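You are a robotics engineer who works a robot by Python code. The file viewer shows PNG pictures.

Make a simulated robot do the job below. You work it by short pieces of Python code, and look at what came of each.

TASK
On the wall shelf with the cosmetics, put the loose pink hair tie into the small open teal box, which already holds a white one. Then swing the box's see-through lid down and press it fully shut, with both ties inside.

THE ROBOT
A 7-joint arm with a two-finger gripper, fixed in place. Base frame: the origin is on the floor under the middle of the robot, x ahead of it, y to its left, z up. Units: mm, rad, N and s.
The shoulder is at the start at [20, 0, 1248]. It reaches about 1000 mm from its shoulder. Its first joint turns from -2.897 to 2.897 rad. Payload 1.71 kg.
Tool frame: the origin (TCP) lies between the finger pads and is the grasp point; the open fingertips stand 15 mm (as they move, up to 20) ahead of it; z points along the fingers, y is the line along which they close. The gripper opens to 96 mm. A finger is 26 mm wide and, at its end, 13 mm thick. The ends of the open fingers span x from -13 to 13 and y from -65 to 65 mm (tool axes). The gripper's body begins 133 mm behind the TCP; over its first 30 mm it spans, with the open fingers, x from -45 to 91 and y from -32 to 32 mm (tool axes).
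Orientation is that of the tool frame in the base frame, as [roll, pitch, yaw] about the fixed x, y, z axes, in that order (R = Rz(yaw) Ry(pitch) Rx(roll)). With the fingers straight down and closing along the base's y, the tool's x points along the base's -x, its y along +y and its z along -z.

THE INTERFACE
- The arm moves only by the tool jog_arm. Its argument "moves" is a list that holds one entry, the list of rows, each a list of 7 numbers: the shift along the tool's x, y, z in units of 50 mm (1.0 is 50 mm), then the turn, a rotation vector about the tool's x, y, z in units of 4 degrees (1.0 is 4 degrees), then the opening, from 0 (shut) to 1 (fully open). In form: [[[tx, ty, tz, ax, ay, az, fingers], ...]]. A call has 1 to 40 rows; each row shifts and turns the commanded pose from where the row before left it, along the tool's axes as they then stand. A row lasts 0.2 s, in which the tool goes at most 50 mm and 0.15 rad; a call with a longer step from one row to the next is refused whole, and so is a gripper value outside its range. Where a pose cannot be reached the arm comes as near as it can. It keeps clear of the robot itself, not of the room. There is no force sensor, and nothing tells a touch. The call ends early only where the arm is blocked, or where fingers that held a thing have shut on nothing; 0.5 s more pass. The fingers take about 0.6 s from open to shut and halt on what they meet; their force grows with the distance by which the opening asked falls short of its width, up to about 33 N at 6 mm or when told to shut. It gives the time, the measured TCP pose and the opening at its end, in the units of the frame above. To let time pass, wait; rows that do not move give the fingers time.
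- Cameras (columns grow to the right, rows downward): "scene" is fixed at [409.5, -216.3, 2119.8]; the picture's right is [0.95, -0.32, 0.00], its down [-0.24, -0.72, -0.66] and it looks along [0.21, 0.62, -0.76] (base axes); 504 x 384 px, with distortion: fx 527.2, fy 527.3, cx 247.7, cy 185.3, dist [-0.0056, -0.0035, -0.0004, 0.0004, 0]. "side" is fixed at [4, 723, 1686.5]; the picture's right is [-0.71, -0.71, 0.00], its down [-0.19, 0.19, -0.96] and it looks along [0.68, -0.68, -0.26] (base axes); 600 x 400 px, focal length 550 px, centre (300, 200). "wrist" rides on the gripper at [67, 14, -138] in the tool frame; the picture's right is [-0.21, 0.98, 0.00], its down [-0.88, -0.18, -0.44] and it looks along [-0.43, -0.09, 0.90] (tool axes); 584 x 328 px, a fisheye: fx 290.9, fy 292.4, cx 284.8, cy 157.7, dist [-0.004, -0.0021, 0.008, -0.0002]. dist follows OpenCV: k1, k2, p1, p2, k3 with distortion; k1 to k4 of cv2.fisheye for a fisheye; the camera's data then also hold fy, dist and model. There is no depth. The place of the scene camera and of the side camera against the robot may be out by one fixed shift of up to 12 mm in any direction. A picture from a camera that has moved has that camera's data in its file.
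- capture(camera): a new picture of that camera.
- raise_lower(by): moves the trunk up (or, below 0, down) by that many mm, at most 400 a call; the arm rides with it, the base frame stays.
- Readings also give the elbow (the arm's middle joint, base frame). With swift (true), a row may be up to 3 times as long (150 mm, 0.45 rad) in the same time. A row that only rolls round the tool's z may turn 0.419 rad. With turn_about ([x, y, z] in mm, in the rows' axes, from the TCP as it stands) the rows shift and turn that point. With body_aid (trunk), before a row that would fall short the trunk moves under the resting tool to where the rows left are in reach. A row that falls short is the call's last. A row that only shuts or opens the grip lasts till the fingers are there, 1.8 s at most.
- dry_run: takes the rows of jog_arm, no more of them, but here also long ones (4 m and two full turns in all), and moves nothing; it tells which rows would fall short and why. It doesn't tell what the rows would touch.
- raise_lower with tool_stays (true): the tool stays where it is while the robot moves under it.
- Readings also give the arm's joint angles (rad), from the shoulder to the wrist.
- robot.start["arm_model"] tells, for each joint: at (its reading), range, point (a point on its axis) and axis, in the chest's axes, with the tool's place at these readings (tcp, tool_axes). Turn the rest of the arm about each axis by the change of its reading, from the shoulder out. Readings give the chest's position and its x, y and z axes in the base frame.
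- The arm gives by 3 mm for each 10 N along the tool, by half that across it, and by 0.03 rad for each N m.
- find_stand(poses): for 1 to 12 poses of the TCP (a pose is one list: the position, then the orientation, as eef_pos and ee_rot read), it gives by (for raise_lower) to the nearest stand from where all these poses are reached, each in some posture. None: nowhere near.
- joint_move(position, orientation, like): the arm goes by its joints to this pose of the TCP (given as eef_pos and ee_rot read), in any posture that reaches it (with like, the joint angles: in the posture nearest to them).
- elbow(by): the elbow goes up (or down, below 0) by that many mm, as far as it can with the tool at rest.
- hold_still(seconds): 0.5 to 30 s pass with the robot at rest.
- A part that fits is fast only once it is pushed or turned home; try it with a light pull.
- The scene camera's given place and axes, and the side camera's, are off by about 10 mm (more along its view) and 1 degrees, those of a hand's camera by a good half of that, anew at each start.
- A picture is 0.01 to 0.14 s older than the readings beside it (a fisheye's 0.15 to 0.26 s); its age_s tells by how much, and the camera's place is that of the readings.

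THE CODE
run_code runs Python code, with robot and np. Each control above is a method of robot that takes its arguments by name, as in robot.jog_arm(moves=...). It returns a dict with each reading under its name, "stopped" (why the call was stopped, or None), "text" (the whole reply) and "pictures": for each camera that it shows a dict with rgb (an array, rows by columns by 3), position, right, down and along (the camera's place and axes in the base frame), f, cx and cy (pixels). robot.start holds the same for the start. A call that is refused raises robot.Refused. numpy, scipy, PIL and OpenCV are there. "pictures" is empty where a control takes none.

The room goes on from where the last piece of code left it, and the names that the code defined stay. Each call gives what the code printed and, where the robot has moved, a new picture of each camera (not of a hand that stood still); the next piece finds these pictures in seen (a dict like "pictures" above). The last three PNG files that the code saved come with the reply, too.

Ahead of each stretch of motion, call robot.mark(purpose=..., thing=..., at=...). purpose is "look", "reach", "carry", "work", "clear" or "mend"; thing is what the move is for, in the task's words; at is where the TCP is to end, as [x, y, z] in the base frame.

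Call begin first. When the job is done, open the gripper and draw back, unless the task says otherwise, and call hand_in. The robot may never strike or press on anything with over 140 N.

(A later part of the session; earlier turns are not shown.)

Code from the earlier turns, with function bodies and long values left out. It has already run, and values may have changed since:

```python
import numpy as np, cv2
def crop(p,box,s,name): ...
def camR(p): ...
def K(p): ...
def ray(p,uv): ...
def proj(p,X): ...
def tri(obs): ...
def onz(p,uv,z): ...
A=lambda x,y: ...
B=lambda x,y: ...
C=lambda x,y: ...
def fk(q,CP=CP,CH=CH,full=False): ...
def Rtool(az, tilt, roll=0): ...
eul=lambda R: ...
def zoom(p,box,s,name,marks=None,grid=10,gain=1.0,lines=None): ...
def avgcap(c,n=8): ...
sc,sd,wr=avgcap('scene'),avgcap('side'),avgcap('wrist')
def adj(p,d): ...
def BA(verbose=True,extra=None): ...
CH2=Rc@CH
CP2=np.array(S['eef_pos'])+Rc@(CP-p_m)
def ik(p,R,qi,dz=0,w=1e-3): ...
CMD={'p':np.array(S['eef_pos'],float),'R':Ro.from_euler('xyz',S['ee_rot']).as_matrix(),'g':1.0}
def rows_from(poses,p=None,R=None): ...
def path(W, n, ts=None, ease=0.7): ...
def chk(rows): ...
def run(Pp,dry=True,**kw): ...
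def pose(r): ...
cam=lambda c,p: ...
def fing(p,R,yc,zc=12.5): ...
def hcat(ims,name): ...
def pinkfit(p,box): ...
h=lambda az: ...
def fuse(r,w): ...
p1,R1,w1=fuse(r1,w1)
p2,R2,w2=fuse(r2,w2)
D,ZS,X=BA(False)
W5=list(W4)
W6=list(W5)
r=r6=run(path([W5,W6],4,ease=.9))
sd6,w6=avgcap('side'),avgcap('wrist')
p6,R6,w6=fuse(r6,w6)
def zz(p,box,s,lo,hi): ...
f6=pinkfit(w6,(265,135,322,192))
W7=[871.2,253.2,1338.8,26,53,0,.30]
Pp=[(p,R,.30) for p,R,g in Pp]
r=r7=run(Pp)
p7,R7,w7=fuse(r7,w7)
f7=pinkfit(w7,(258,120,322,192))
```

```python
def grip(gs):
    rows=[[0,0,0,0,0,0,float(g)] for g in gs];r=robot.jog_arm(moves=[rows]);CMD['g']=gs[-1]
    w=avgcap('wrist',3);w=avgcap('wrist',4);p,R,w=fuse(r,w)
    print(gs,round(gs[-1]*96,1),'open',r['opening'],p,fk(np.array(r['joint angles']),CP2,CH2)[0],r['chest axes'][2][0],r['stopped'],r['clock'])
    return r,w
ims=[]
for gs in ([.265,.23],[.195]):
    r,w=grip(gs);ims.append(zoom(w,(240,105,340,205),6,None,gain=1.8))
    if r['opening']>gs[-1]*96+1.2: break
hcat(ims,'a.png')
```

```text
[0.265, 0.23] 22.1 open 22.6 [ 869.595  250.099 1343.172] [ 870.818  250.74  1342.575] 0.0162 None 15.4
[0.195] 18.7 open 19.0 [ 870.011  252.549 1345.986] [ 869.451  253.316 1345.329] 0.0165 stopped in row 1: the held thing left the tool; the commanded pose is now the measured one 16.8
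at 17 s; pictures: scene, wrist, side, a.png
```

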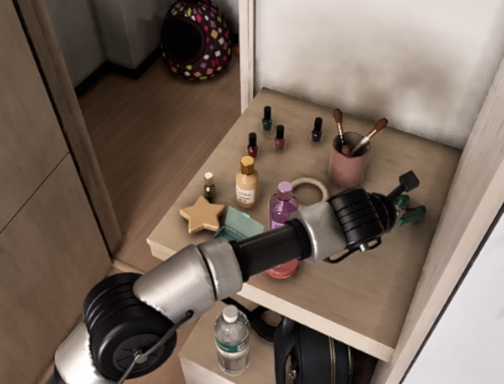

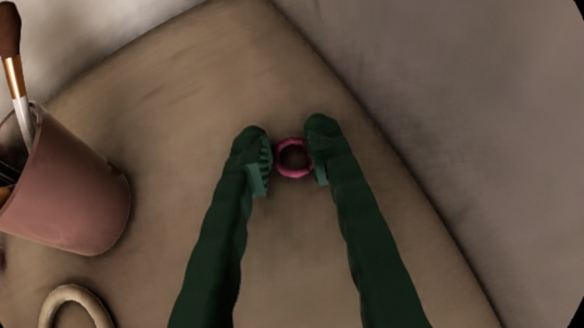

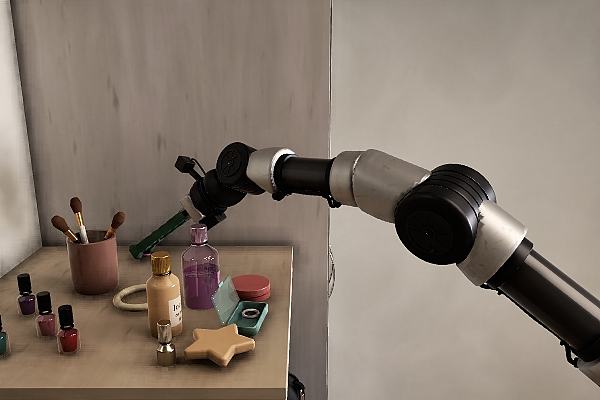

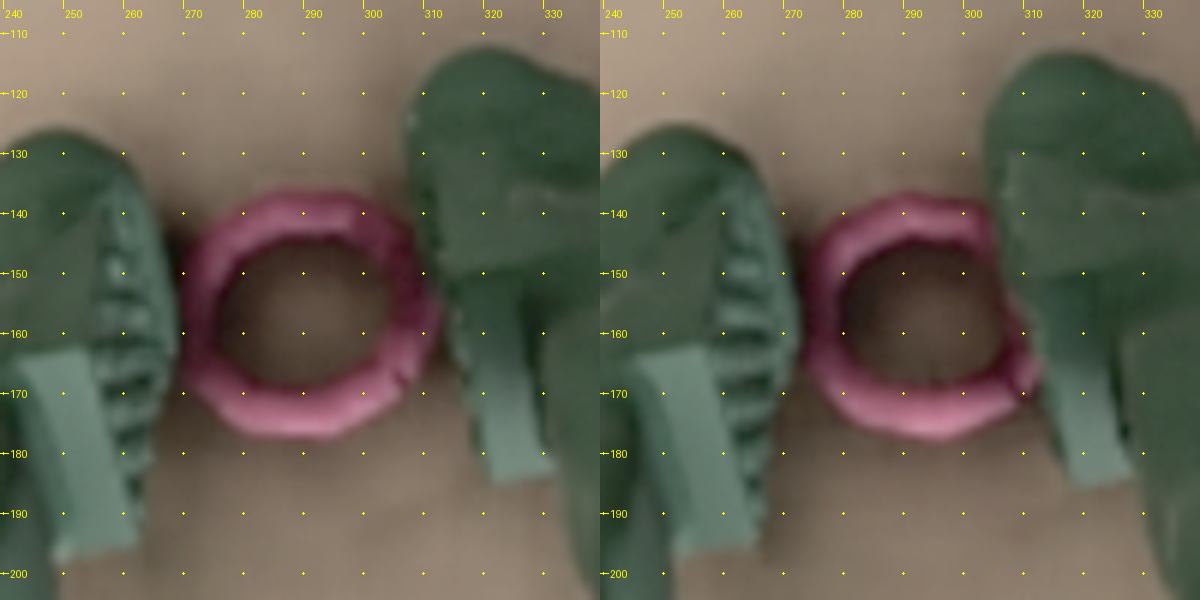

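```python
r8=r;p8,R8,w8=fuse(r,w);print(r8['text'])
CMD['p'],CMD['R']=p8.copy(),R8.copy()
Rg=Rtool(26,53,0)
Pp=[(p8+[0,0,1.0],Rg,.30),(p8+[0,0,1.0]-1.0*h(116),Rg,.30),(p8+[0,0,-1.5]-2.3*h(116),Rg,.30),(p8+[0,0,-3.8]-2.3*h(116),Rg,.30)]
r=r9=run(Pp)
w9=avgcap('wrist');p9,R9,w9=fuse(r9,w9);print(p9,fk(np.array(r['joint angles']),CP2,CH2)[0])
f9=pinkfit(w9,(258,120,322,192));print(f9)
zoom(w9,(220,105,360,205),8,'a.png',gain=1.8,marks=proj(cam('wrist',w9),[p9+R9@[-6,y,13]+[0,0,-5.3] for y in (-12.5,0,12.5)]))
```

```text
clock: 16.8
eef_pos: [870.0, 253.1, 1345.9]
ee_rot: [-3.136, -0.923, 0.452]
opening: 19.0
joint angles: [-0.384, 0.843, -0.358, 0.806, 0.7, 0.66, 2.588]
elbow: [325.8, 110.4, 1488.1]
joints allow a turn about the tool's z of: [0.349, -6.109]
trunk travel left (down, up): [-327.0, 58.0]
chest position: [20.7, -0.1, 1247.2]
chest axes: [[0.9999, 0.0, -0.0165], [0.0, 1.0, 0.0], [0.0165, 0.0, 0.9999]]
stopped in row 1: the held thing left the tool; the commanded pose is now the measured one
max step (np.float64(2.8178005607210683), np.float64(0.004756695171359677))
clock: 17.9
eef_pos: [869.9, 250.2, 1341.8]
ee_rot: [-3.138, -0.93, 0.447]
opening: 29.2
joint angles: [-0.384, 0.84, -0.354, 0.824, 0.703, 0.641, 2.581]
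elbow: [326.3, 106.4, 1490.0]
joints allow a turn about the tool's z of: [0.349, -6.109]
trunk travel left (down, up): [-327.0, 58.0]
chest position: [20.6, -0.1, 1247.3]
chest axes: [[0.9999, 0.0, -0.0163], [0.0, 1.0, 0.0], [0.0163, 0.0, 0.9999]]
stopped None | err [-1.114 -0.557 -0.343] [ 0.004 -0.004 -0.004]
[ 870.071  250.247 1342.22 ] [ 870.224  251.513 1341.903]
(array([289.026, 157.02 ]), 41.350914001464844, 44.6988639831543, 74.34832000732422)
at 18 s; pictures: scene, wrist, side, a.png
```

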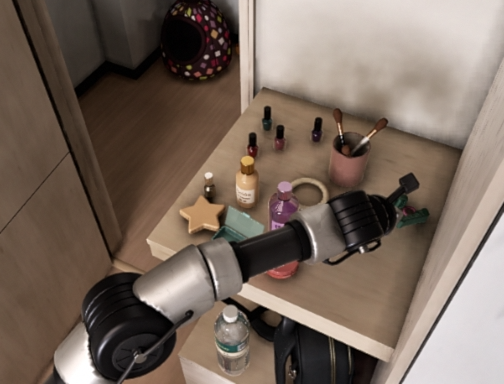

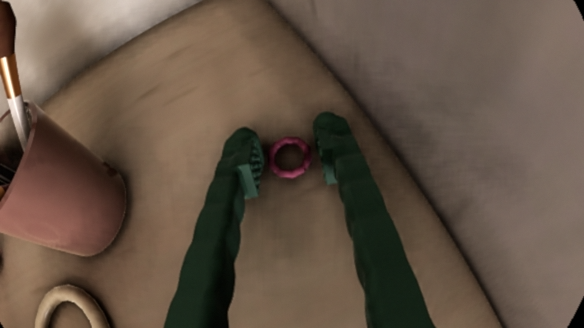

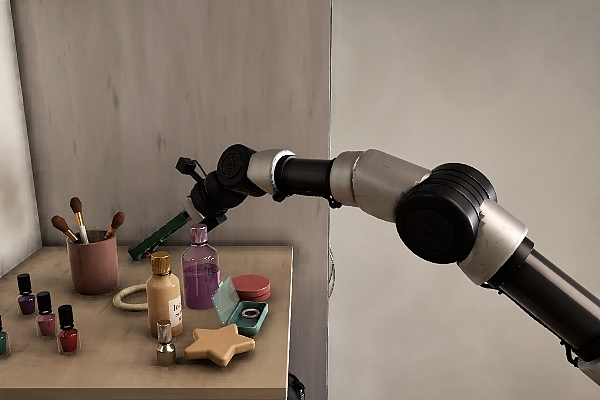

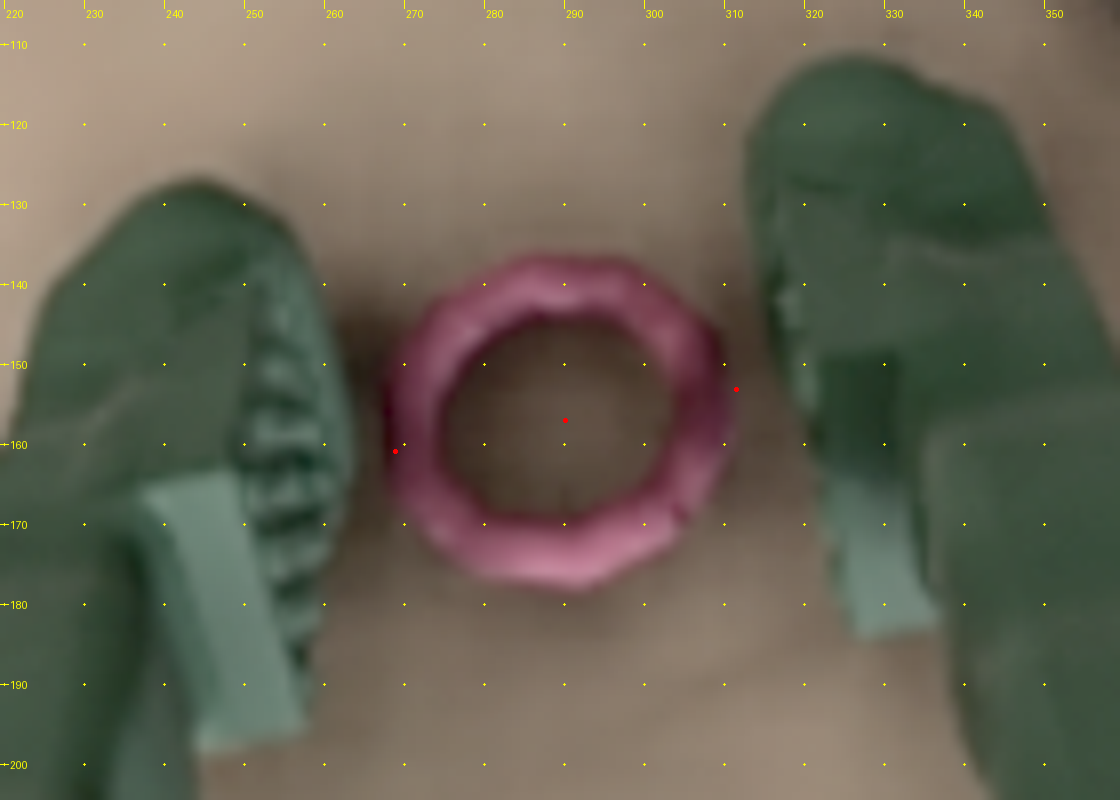

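```python
r10,w10=grip([.26,.222])
zoom(w10,(240,105,340,205),8,'a.png',gain=1.8);print(pinkfit(w10,(258,120,322,192)))
```

```text
[0.26, 0.222] 21.3 open 22.4 [ 870.055  249.993 1342.702] [ 870.412  250.171 1342.265] 0.0164 None 18.9
(array([290.648, 156.367]), 42.12346267700195, 43.16855239868164, 84.97817993164062)
at 19 s; pictures: scene, wrist, side, a.png
```

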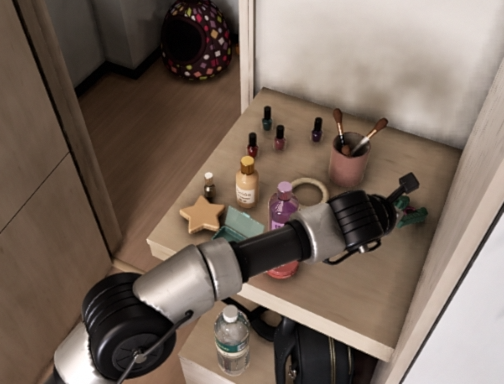

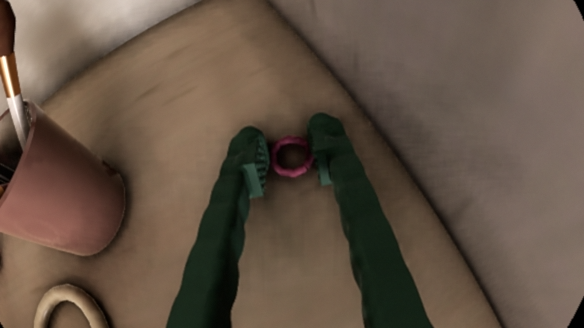

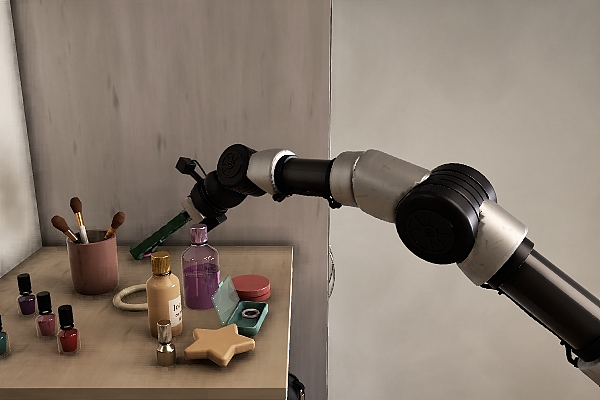

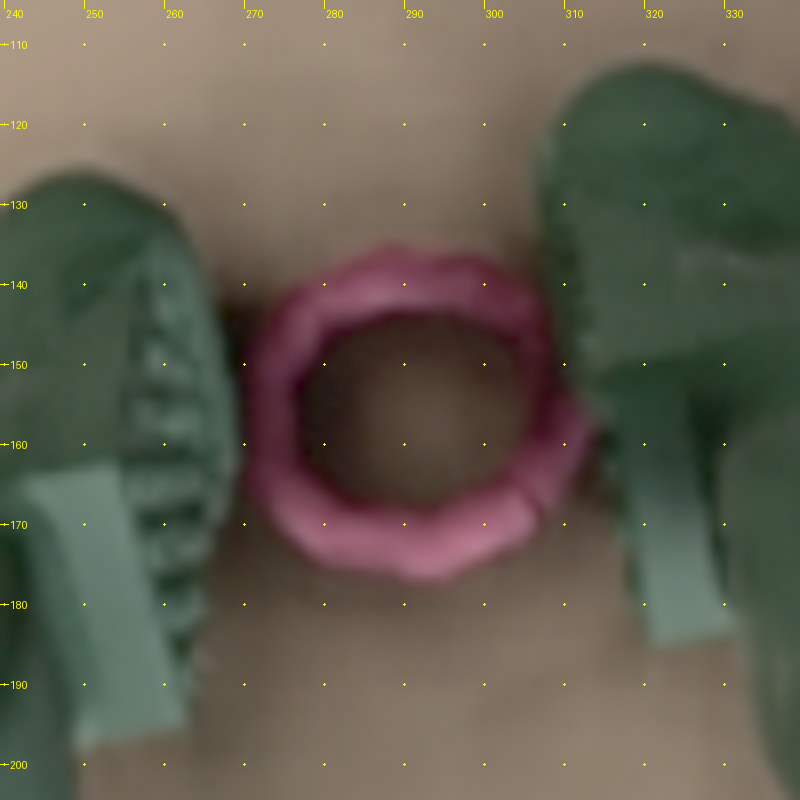

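```python
G=.222
Wa=[*CMD['p'],26,53,0,G];Wb=[*(CMD['p']-5*h(26)+[0,0,16]),26,53,0,G]
robot.mark(purpose='carry',thing='loose pink hair tie',at=[532,298,1352])
r=r11=run(path([Wa,Wb],4,ease=.9))
sd11,w11=avgcap('side'),avgcap('wrist');p11,R11,w11=fuse(r11,w11);print(p11);print(pinkfit(w11,(258,120,322,192)))
hcat([zoom(w11,(230,105,350,205),6,None,gain=1.8),zoom(sd11,(118,222,168,272),12,None,gain=1.6)],'a.png')
```

```text
max step (np.float64(5.605146386636492), np.float64(0.0))
clock: 19.9
eef_pos: [865.3, 248.3, 1357.0]
ee_rot: [-3.14, -0.925, 0.451]
opening: 20.7
joint angles: [-0.386, 0.822, -0.367, 0.817, 0.691, 0.67, 2.595]
elbow: [319.8, 107.1, 1492.5]
joints allow a turn about the tool's z of: [0.349, -6.109]
trunk travel left (down, up): [-327.0, 58.0]
chest position: [20.9, -0.0, 1247.2]
chest axes: [[0.9999, 0.0, -0.0166], [0.0, 1.0, -0.0001], [0.0166, 0.0001, 0.9999]]
stopped None | err [-1.22  -0.265 -1.143] [ 0.001  0.    -0.002]
[ 865.247  248.293 1356.487]
(array([292.726, 160.41 ]), 39.55193328857422, 40.5003547668457, 100.41618347167969)
at 20 s; pictures: scene, wrist, side, a.png
```

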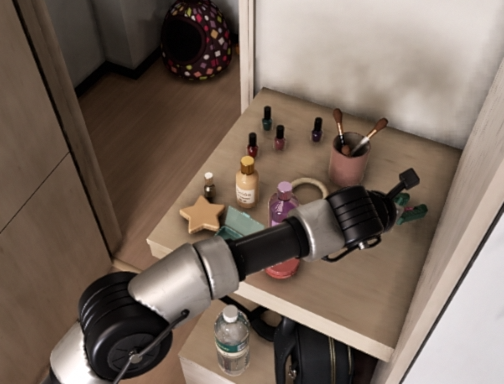

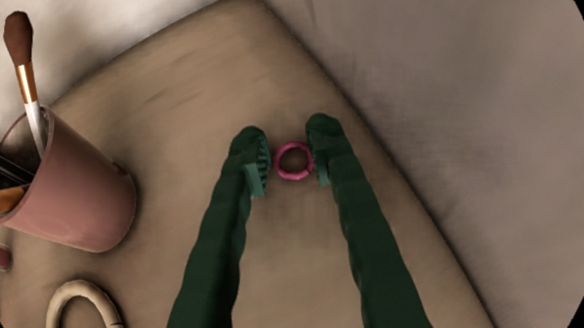

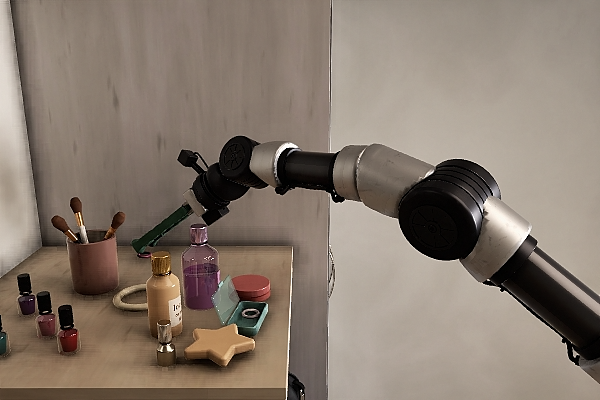

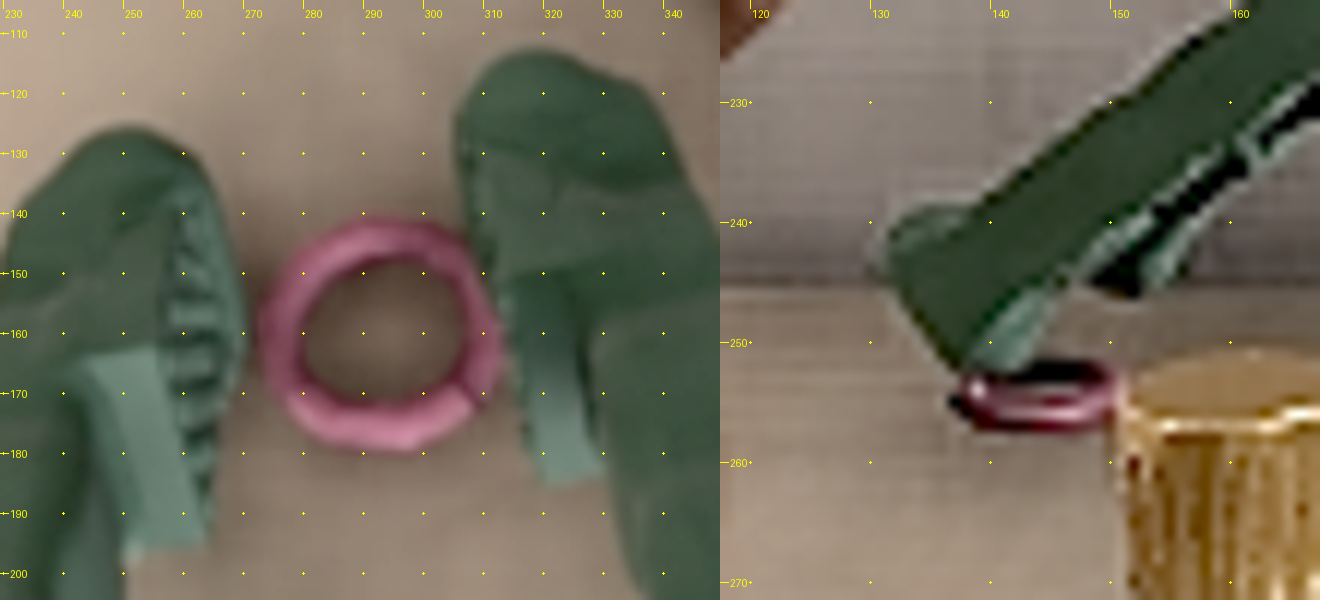

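```python
ZT=X['pink'][2]
T=onz(cam('wrist',w11),(292.8,160.4),ZT);print('tie',T)
FR,FL=X['shelfFR'],X['shelfFL'];el=(FL-FR);el[2]=0;el/=np.linalg.norm(el);en=np.array([el[1],-el[0],0]);print(FR,FL,en)
sh=lambda P:np.array([(P-FR)@en,(P-FR)@el,P[2]-ZS])
for k in ('pink','redtop','purpcap','white','tab'):print(k,sh(X[k]))
cs,cd,c0=cam('scene',sc),cam('side',sd),cam('wrist',wr)
P,e=tri([(cs,A(362,966)),(c0,C(447,116))]);print('water cap',P,sh(P),e)
# wardrobe front edge: side ray against wall plane
for uv in ((329.5,50),(328.5,300)):
    o,d=ray(cd,uv);t=-((o-FR)@el)/(d@el);print('wall front',sh(o+t*d))
zoom(w1,(170,150,470,300),4,'a.png',gain=1.6,grid=20)
zoom(sc,(170,270,420,384),5,'b.png',gain=1.8,grid=20)
E=FR+115*el;print(E)
Wn=[*CMD['p'],26,53,0,G]
Pp=path([Wn,[890,259,1344,30,56,0,.085]],3)+path([[890,259,1344,30,56,0,.085],[*(E[:2]+8*h(31)[:2]),1344,31,56,0,.085]],12)
for roll in (-90,90):
    P2=path([[*(E[:2]+8*h(31)[:2]),1344,31,56,0,.085],[*(E[:2]-40*en[:2]),1370,40,68,roll/2,.3],[*(E[:2]-20*en[:2]),1330,45,78,roll,.3]],22)
    print(roll,robot.dry_run(moves=[rows_from(Pp+P2)])['text'])
    q=np.array(r11['joint angles'])
    for i,(p,R,g) in enumerate(Pp+P2):
        q,e=ik(p,R,q)
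        if i%6==0:print(i,q.round(2),round(e,2),fk(q,CP2,CH2,True)[2][3].round())
```

```text
tie [ 876.145  252.735 1324.454]
[ 721.639   23.771 1322.016] [ 394.723  351.629 1321.738] [0.708 0.706 0.   ]
pink [274.298  54.038   2.498]
redtop [ 62.227 223.271  21.596]
purpcap [129.663 251.756 122.021]
white [ 53.78  295.879   7.479]
tab [ 92.746 305.454  55.586]
water cap [ 525.218  285.736 1078.862] [  45.881  324.194 -243.095] [array([-0.2,  0.5]), array([0.3, 0.3])]
wall front [-67.181   0.    364.279]
wall front [ -71.249   -0.    -113.587]
[ 640.439  105.205 1322.016]
-90 every row is in reach
0 [-0.36  0.85 -0.34  0.77  0.71  0.67  2.57] 0.0 [ 354.  104. 1481.]
6 [-0.25  0.63 -0.12  1.21  0.85  0.47  2.19] 0.0 [ 306.   62. 1546.]
12 [0.07 0.24 0.12 1.85 1.27 0.4  1.58] 0.0 [ 180.   -5. 1627.]
18 [0.17 0.15 0.12 1.97 1.43 0.52 1.19] 0.0 [ 146.  -12. 1638.]
24 [0.26 0.14 0.09 2.04 1.6  0.76 0.42] 0.0 [ 138.  -21. 1639.]
30 [ 0.29  0.22  0.08  2.09  1.77  0.93 -0.39] 0.0 [ 168.  -33. 1630.]
36 [ 0.28  0.32  0.08  2.1   1.89  1.02 -0.9 ] 0.0 [ 204.  -42. 1615.]
90 every row is in reach
0 [-0.36  0.85 -0.34  0.77  0.71  0.67  2.57] 0.0 [ 354.  104. 1481.]
6 [-0.25  0.63 -0.12  1.21  0.85  0.47  2.19] 0.0 [ 306.   62. 1546.]
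12 [0.07 0.24 0.12 1.85 1.27 0.4  1.58] 0.0 [ 180.   -5. 1627.]
18 [0.16 0.15 0.11 1.97 1.43 0.52 1.53] 0.0 [ 146.  -11. 1638.]
24 [0.25 0.14 0.07 2.04 1.6  0.76 1.75] 0.0 [ 138.  -20. 1639.]
30 [0.29 0.22 0.08 2.09 1.77 0.93 2.06] 0.0 [ 168.  -34. 1630.]
36 [0.31 0.32 0.11 2.1  1.88 1.01 2.24] 0.0 [ 203.  -45. 1615.]
at 20 s; pictures: scene, wrist, side, a.png, b.png
```

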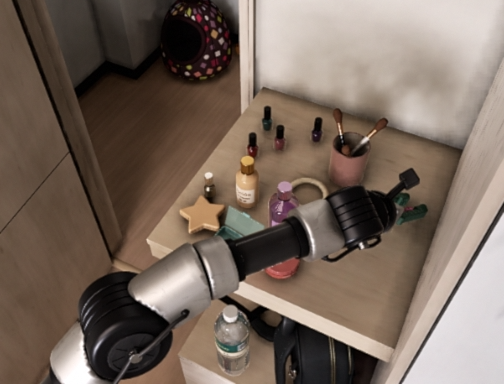

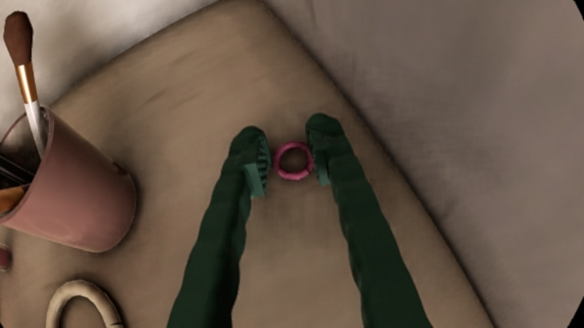

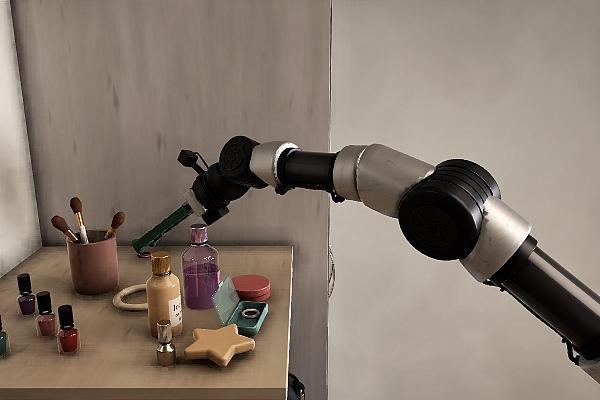

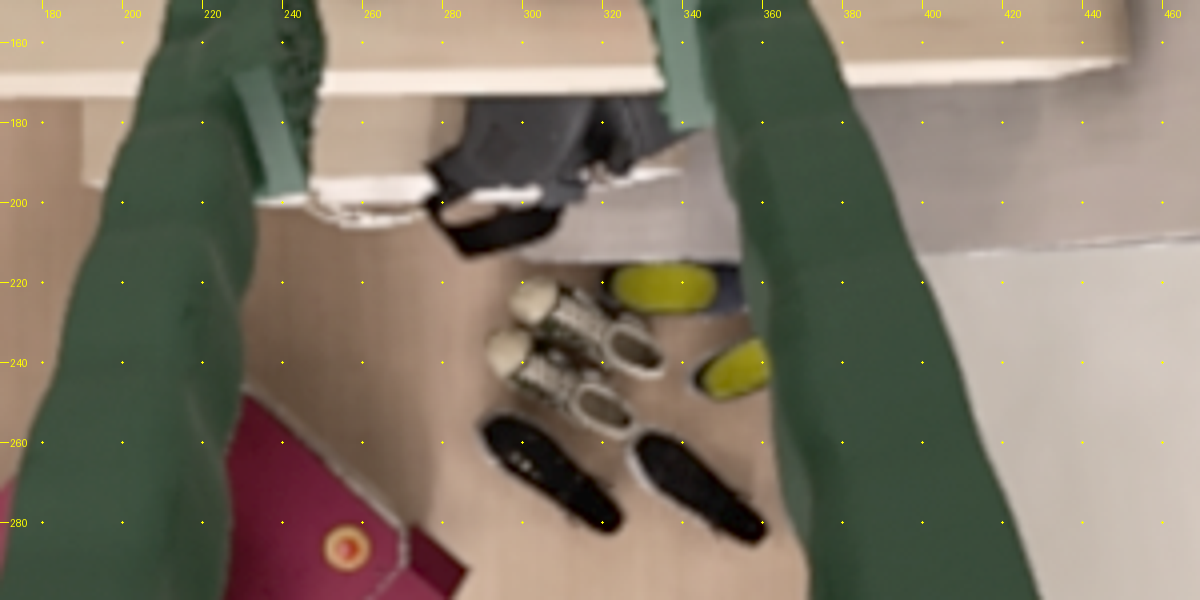

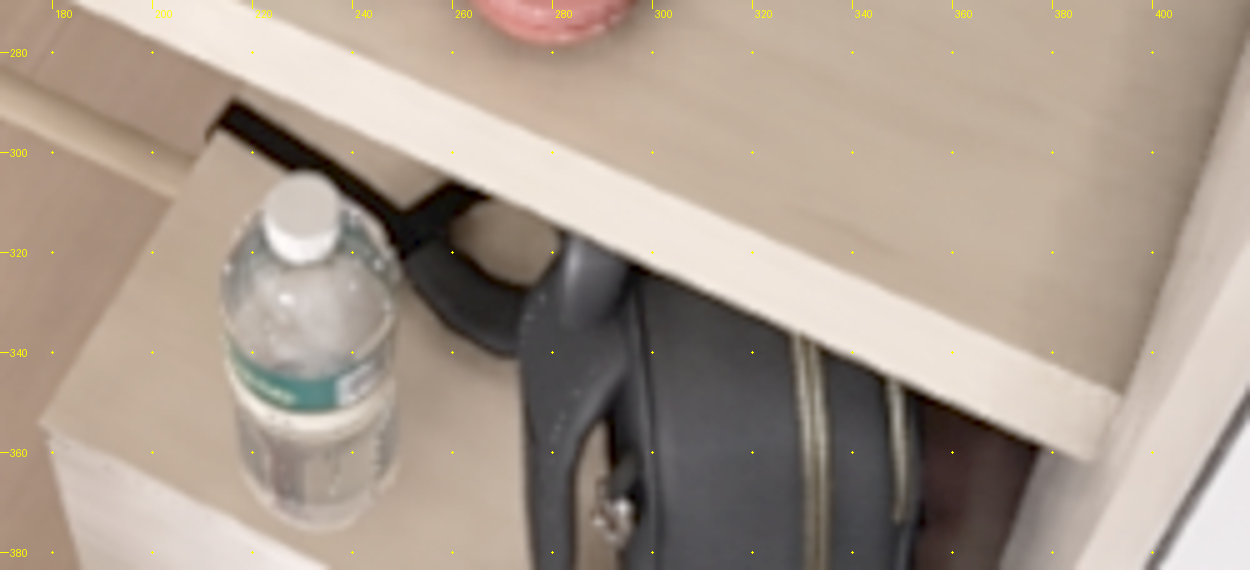

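```python
dv=E-T;dv[2]=0;Ldrag=np.linalg.norm(dv);dv/=Ldrag;print(Ldrag,np.degrees(np.arctan2(-dv[1],-dv[0])))
GD=.09
b0=T-dv*11.5;b0[2]=1343.6;b0+=[1,0.3,0]
Wb0=[*b0,30,56,0,GD]
Wm=[*(b0+dv*4+[0,0,8]),29.5,55.5,0,GD]
robot.mark(purpose='reach',thing='loose pink hair tie',at=[float(v) for v in b0])
r=r12=run(path([Wn,Wm,Wb0],5,ease=.6))
w12=avgcap('wrist',4)
b1=b0+dv*60;Wb1=[*b1,31,56,0,GD]
if r and not r['stopped']:
    robot.mark(purpose='work',thing='loose pink hair tie',at=[float(E[0]+8),float(E[1]+5),1343])
    r=r13=run(path([Wb0,Wb1],6,ease=.8))
    w13=avgcap('wrist',4)
    hcat([zoom(w12,(240,105,340,215),6,None,gain=1.8),zoom(w13,(240,105,340,215),6,None,gain=1.8)],'a.png')
```

```text
278.0690843301416 32.04258728084944
max step (np.float64(6.592712300456754), np.float64(0.025253686285212476))
clock: 21.4
eef_pos: [886.2, 258.0, 1341.7]
ee_rot: [3.138, -0.978, 0.528]
opening: 7.7
joint angles: [-0.323, 0.89, -0.274, 0.74, 0.752, 0.644, 2.468]
elbow: [344.7, 94.7, 1474.2]
joints allow a turn about the tool's z of: [0.524, -5.934]
trunk travel left (down, up): [-327.0, 58.0]
chest position: [20.7, -0.0, 1247.3]
chest axes: [[0.9999, 0.0, -0.0165], [0.0, 1.0, 0.0], [0.0165, 0.0, 0.9999]]
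stopped None | err [-0.693 -1.136 -1.9  ] [-0.001 -0.002  0.001]
max step (np.float64(13.555555555555573), np.float64(0.003943151273024393))
clock: 22.9
eef_pos: [834.5, 228.1, 1343.2]
ee_rot: [3.129, -0.987, 0.552]
opening: 7.7
joint angles: [-0.258, 0.674, -0.124, 1.147, 0.846, 0.48, 2.199]
elbow: [292.1, 68.1, 1539.5]
joints allow a turn about the tool's z of: [0.873, -6.283]
trunk travel left (down, up): [-327.0, 58.0]
chest position: [20.7, -0.2, 1247.3]
chest axes: [[0.9999, 0.0, -0.0164], [0.0, 1.0, 0.0001], [0.0164, -0.0001, 0.9999]]
stopped None | err [-1.534  0.797 -0.4  ] [-0.001 -0.012  0.   ]
at 23 s; pictures: scene, wrist, side, a.png
```

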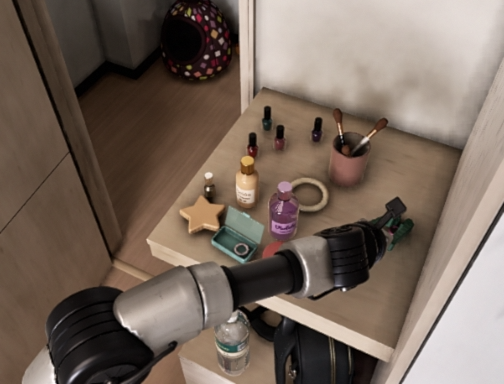

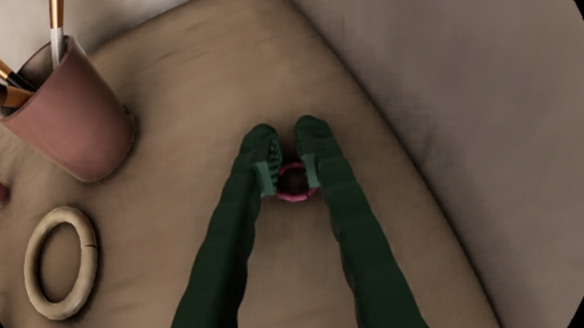

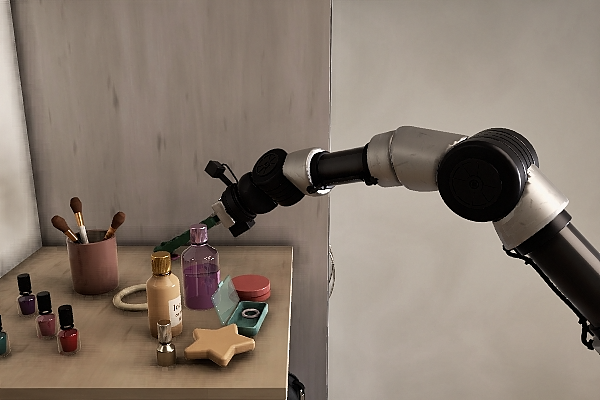

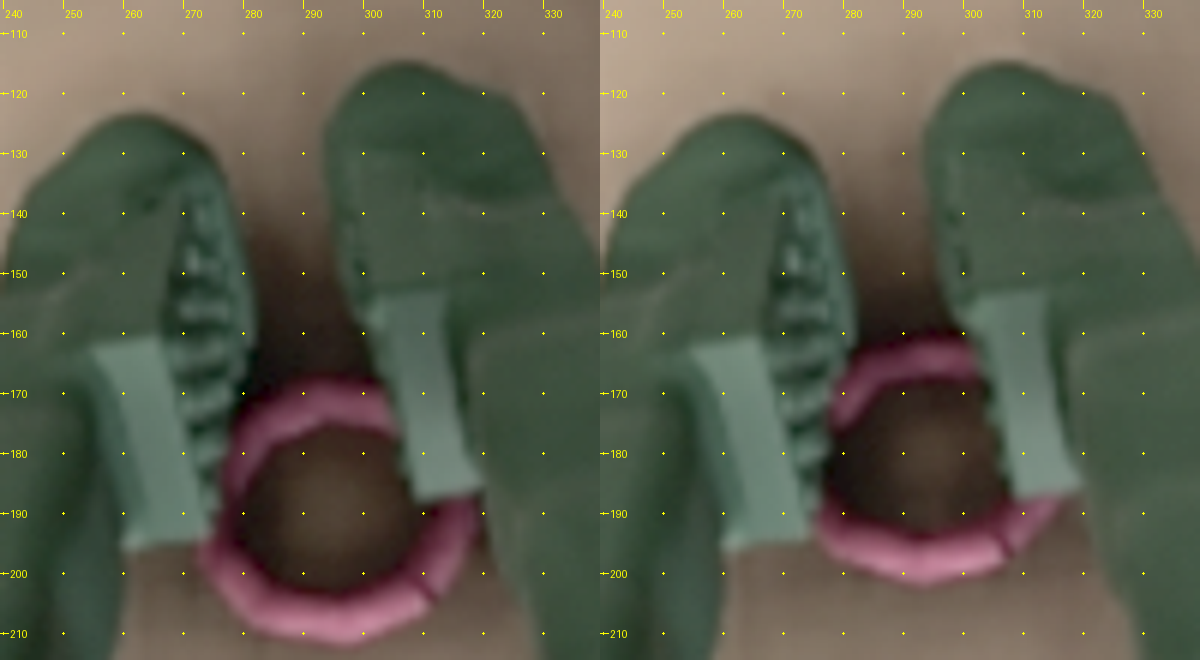

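```python
p13,R13,w13=fuse(r13,w13)
T13=onz(cam('wrist',w13),(294.3,180.9),ZT);print(T13,sh(T13),(T13-p13)@h(31),(T13-p13)@h(121))
Tg=FR+113*el+22*en
b2=Tg+7*h(38)+[1,0,0];b2[2]=1343.8;Wb2=[*b2,38,56,0,GD]
r=r14=run(path([Wb1,Wb2],14,ease=.8))
sc14,sd14,w14=avgcap('scene',4),avgcap('side',4),avgcap('wrist',6);p14,R14,w14=fuse(r14,w14)
zoom(w14,(190,105,400,265),6,'a.png',gain=1.5,marks=proj(cam('wrist',w14),[FR+s*el for s in range(60,180,10)]))
```

```text
[ 828.957  223.417 1324.454] [216.961  65.597   2.498] -6.4405743780987015 -0.4340062892820852
max step (np.float64(19.973137042017104), np.float64(0.012146066835307607))
clock: 26.4
eef_pos: [664.2, 123.9, 1341.8]
ee_rot: [3.14, -0.995, 0.662]
opening: 7.7
joint angles: [0.195, 0.26, 0.215, 1.847, 1.283, 0.52, 1.459]
elbow: [157.5, -18.8, 1629.7]
joints allow a turn about the tool's z of: [1.571, -6.283]
trunk travel left (down, up): [-327.0, 58.0]
chest position: [20.9, 0.1, 1247.2]
chest axes: [[0.9999, 0.0, -0.0167], [0.0, 1.0, -0.0002], [0.0167, 0.0002, 0.9999]]
stopped None | err [ 0.254  0.267 -2.   ] [ 0.01  -0.014 -0.003]
at 26 s; pictures: scene, wrist, side, a.png
```

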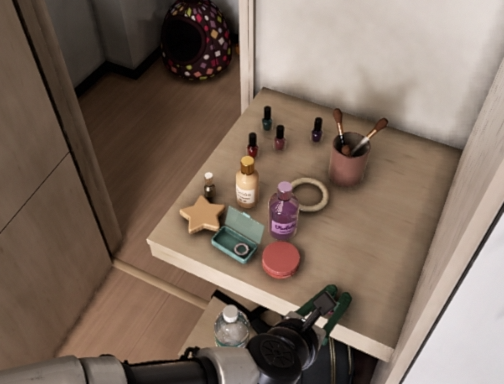

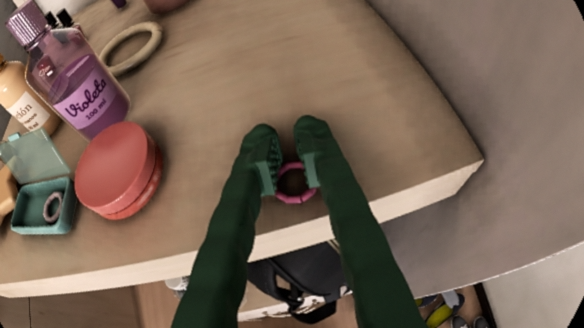

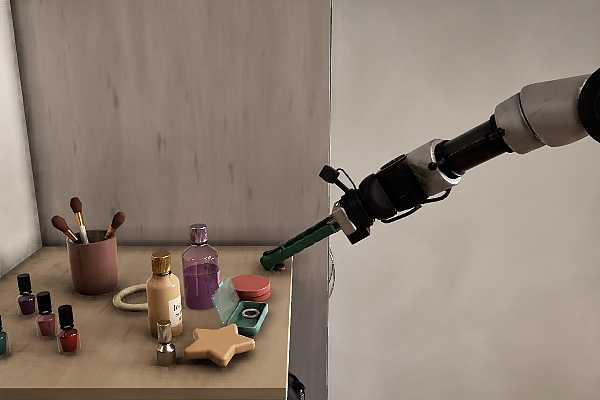

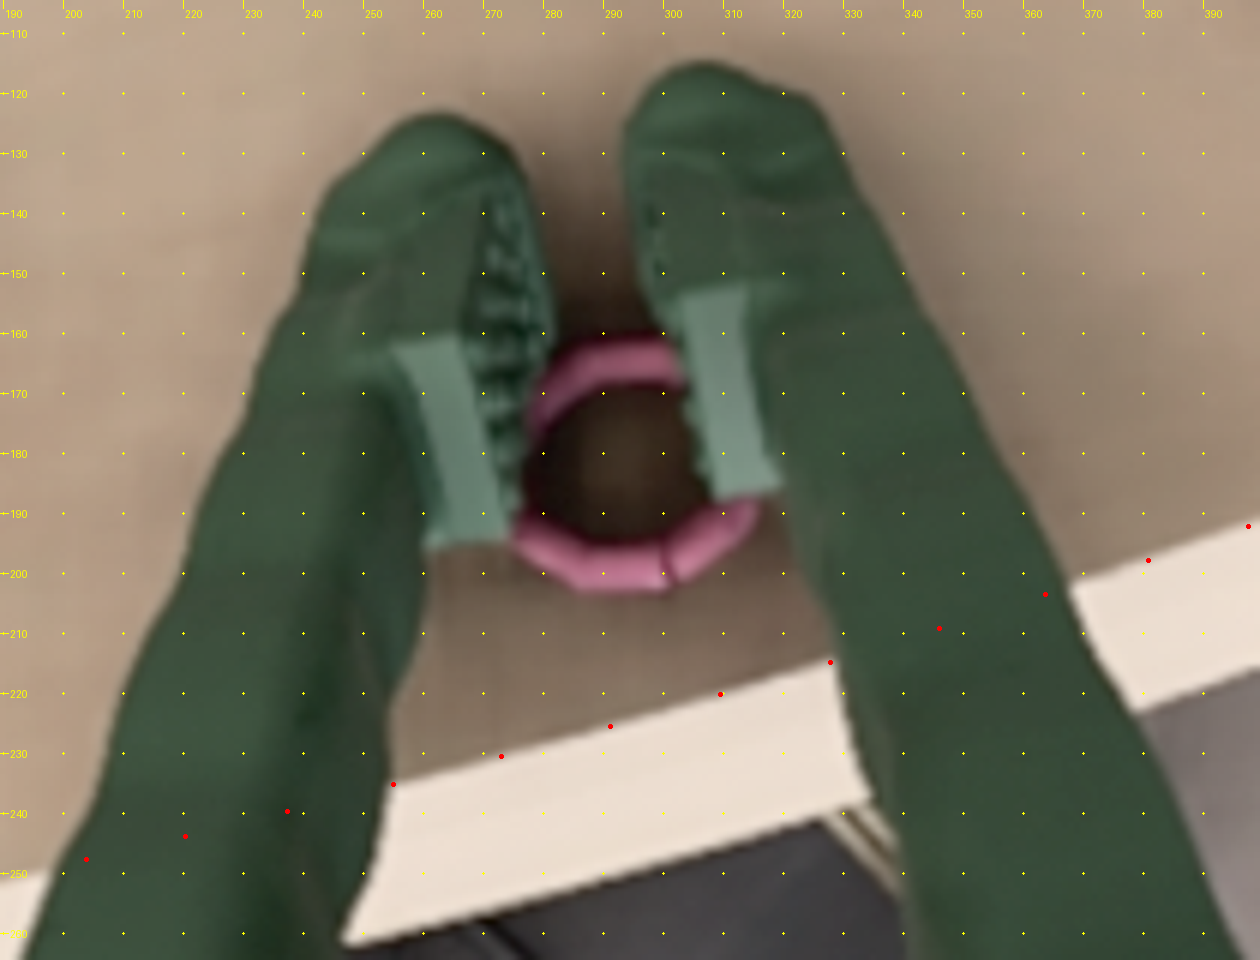

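```python
def edge_pts(w,us,v0,v1):
    a=w['rgb'].astype(float).mean(2);o=[]
    for u in us:
        d=np.diff(a[v0:v1,u]);i=int(d.argmax());lo,hi=max(i-2,0),min(i+3,len(d));k=np.arange(lo,hi);ww=d[lo:hi].clip(0)
        o.append((u,v0+.5+(k*ww).sum()/ww.sum()))
    return o
c=cam('wrist',w14)
T14=onz(c,(293.3,181.5),ZT);print(sh(T14),[sh(onz(c,uv,ZS))[0].round(2) for uv in edge_pts(w14,range(262,325,10),208,240)])
b3=b2-en*15.5;Wb3=[*b3,40,56,0,GD]
r=r15=run(path([Wb2,Wb3],5,ease=.9))
sc15,sd15,w15=avgcap('scene',4),avgcap('side',4),avgcap('wrist',6);p15,R15,w15=fuse(r15,w15)
hcat([zoom(w15,(235,125,355,235),7,None,gain=1.5,marks=proj(cam('wrist',w15),[FR+s*el for s in range(60,180,10)])),zoom(sd15,(255,230,315,290),12,None,gain=1.5)],'a.png')
```

```text
[ 23.242 112.741   2.498] [np.float64(-0.13), np.float64(-0.06), np.float64(-0.08), np.float64(-0.02), np.float64(-0.02), np.float64(-0.05), np.float64(0.0)]
max step (np.float64(4.439200000000037), np.float64(0.00999724595542354))
clock: 27.7
eef_pos: [653.2, 115.0, 1342.1]
ee_rot: [3.136, -0.996, 0.702]
opening: 7.7
joint angles: [0.23, 0.248, 0.209, 1.866, 1.286, 0.581, 1.414]
elbow: [151.1, -23.7, 1629.9]
joints allow a turn about the tool's z of: [1.571, -6.283]
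trunk travel left (down, up): [-327.0, 58.0]
chest position: [20.6, 0.2, 1247.2]
chest axes: [[0.9999, 0.0, -0.0164], [0.0, 1.0, -0.0002], [0.0164, 0.0002, 0.9999]]
stopped None | err [ 0.23   2.312 -1.7  ] [ 0.01  -0.016 -0.001]
at 28 s; pictures: scene, wrist, side, a.png
```

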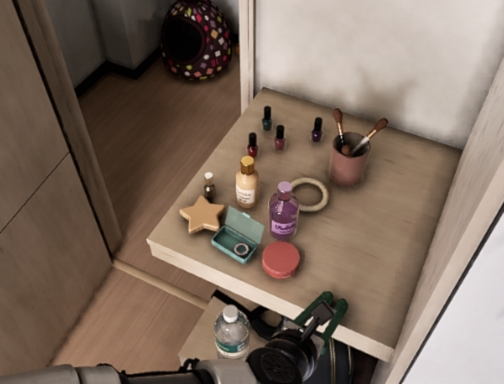

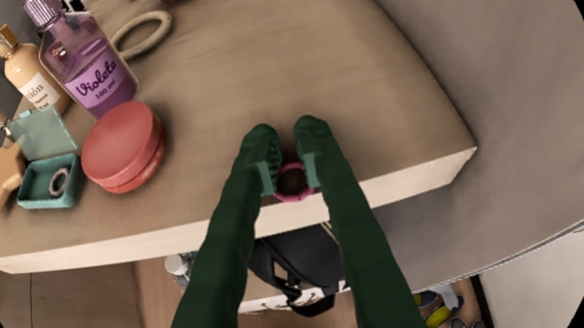

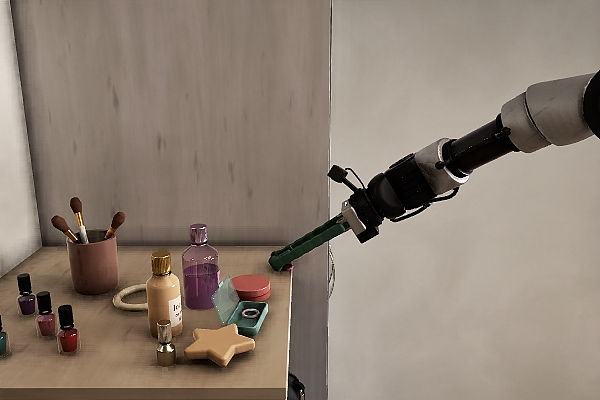

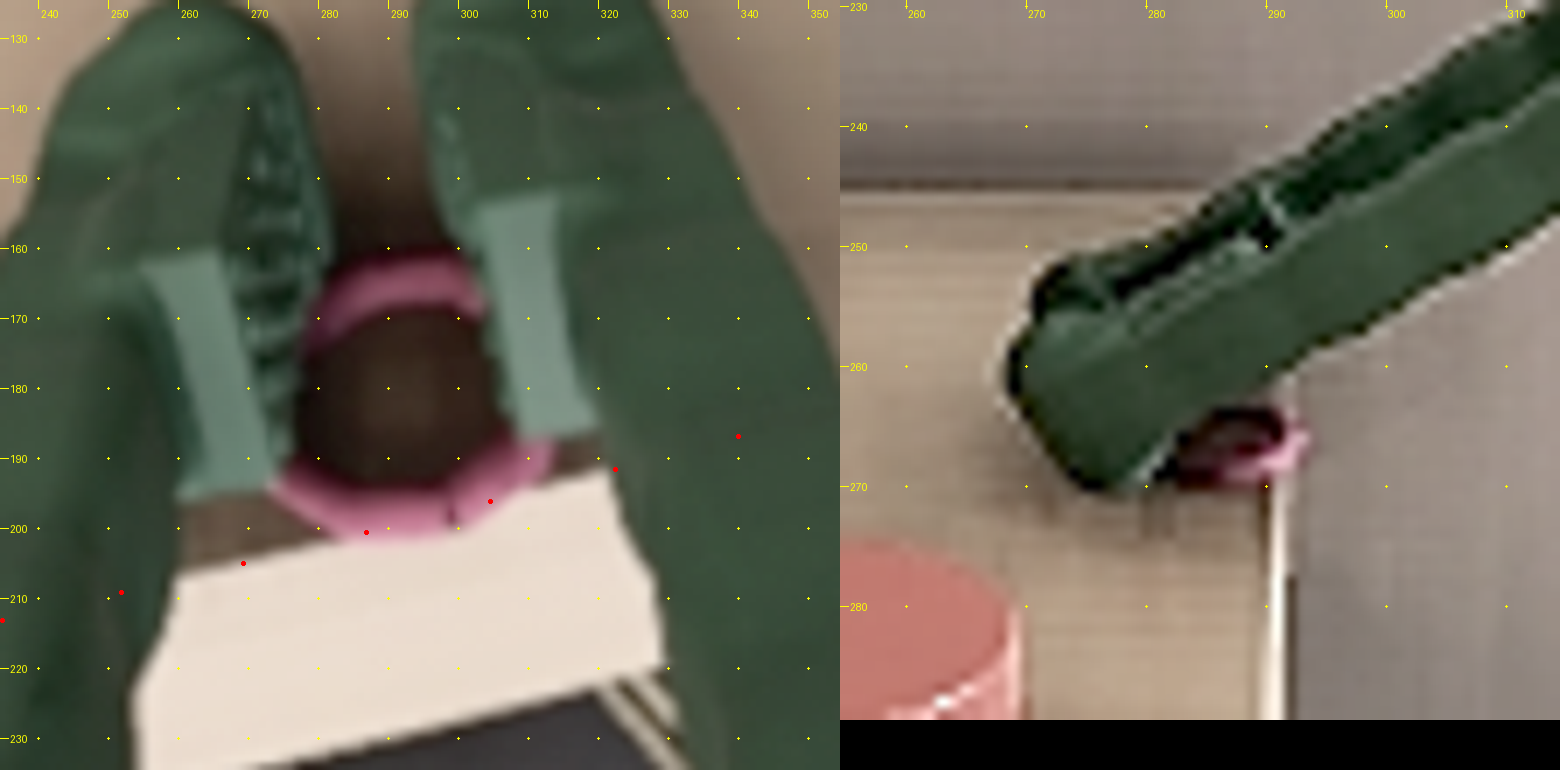

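```python
def ringlines(c,Cn,rs=(12.7,8.6)):
    a=np.linspace(0,2*np.pi,49)
    return [proj(c,Cn+np.c_[rr*np.cos(a),rr*np.sin(a),0*a]) for rr in rs]
def pinkness(w):
    a=w['rgb'].astype(float);return ((a[...,0]+a[...,2]-2*a[...,1])/(a.sum(2)+30)).astype(np.float32)
from scipy.ndimage import map_coordinates
from scipy.optimize import minimize
def ringfit(c,C0,z=None):
    m=pinkness(c).clip(0,.16);a=np.linspace(0,2*np.pi,72,endpoint=False);z=C0[2] if z is None else z
    def f(xy):
        s=0
        for rr in (9,9.8,10.6,11.4,12.2):
            uv=proj(c,np.c_[xy[0]+rr*np.cos(a),xy[1]+rr*np.sin(a),z+0*a]);s+=map_coordinates(m,[uv[:,1],uv[:,0]],order=1).sum()
        return -s
    s=minimize(f,C0[:2],method='Nelder-Mead',options={'initial_simplex':[C0[:2],C0[:2]+[1,0],C0[:2]+[0,1]]})
    return np.array([*s.x,z])
c=cam('wrist',w15);T15=ringfit(c,onz(c,(292.3,181.3),ZS+2.1));print(sh(T15))
b4=b3-en*5.5;Wb4=[*b4,40,56,0,GD]
r=r16=run(path([Wb3,Wb4],4,ease=.8))
sc16,sd16,w16=avgcap('scene',4),avgcap('side',4),avgcap('wrist',6);p16,R16,w16=fuse(r16,w16)
c=cam('wrist',w16);T16=ringfit(c,onz(c,(292.3,181.3),ZS+2.1));print(sh(T16))
print([sh(onz(c,uv,ZS))[0].round(2) for uv in edge_pts(w16,range(150,200,10),200,235)+edge_pts(w16,range(370,420,10),150,182)])
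hcat([zoom(w16,(235,125,355,235),7,None,gain=1.5,marks=proj(c,[FR+s*el for s in range(60,180,5)]),lines=ringlines(c,T16)),zoom(sd16,(255,230,315,290),12,None,gain=1.5)],'a.png')
```

```text
[  9.468 113.671   2.1  ]
max step (np.float64(1.7875000000000256), np.float64(0.0))
clock: 28.7
eef_pos: [648.8, 112.0, 1341.5]
ee_rot: [3.136, -0.996, 0.702]
opening: 7.7
joint angles: [0.237, 0.239, 0.208, 1.878, 1.292, 0.59, 1.403]
elbow: [150.7, -20.6, 1632.3]
joints allow a turn about the tool's z of: [1.571, -6.283]
trunk travel left (down, up): [-327.0, 58.0]
chest position: [20.9, 0.4, 1247.2]
chest axes: [[0.9999, 0.0, -0.0167], [0.0, 1.0, -0.0004], [0.0167, 0.0004, 0.9999]]
stopped None | err [-0.275  3.195 -2.3  ] [ 0.01  -0.016 -0.001]
[  3.255 114.201   2.1  ]
[np.float64(0.34), np.float64(0.32), np.float64(0.43), np.float64(0.39), np.float64(0.36), np.float64(-0.02), np.float64(0.07), np.float64(0.1), np.float64(0.21), np.float64(0.19)]
at 29 s; pictures: scene, wrist, side, a.png
```

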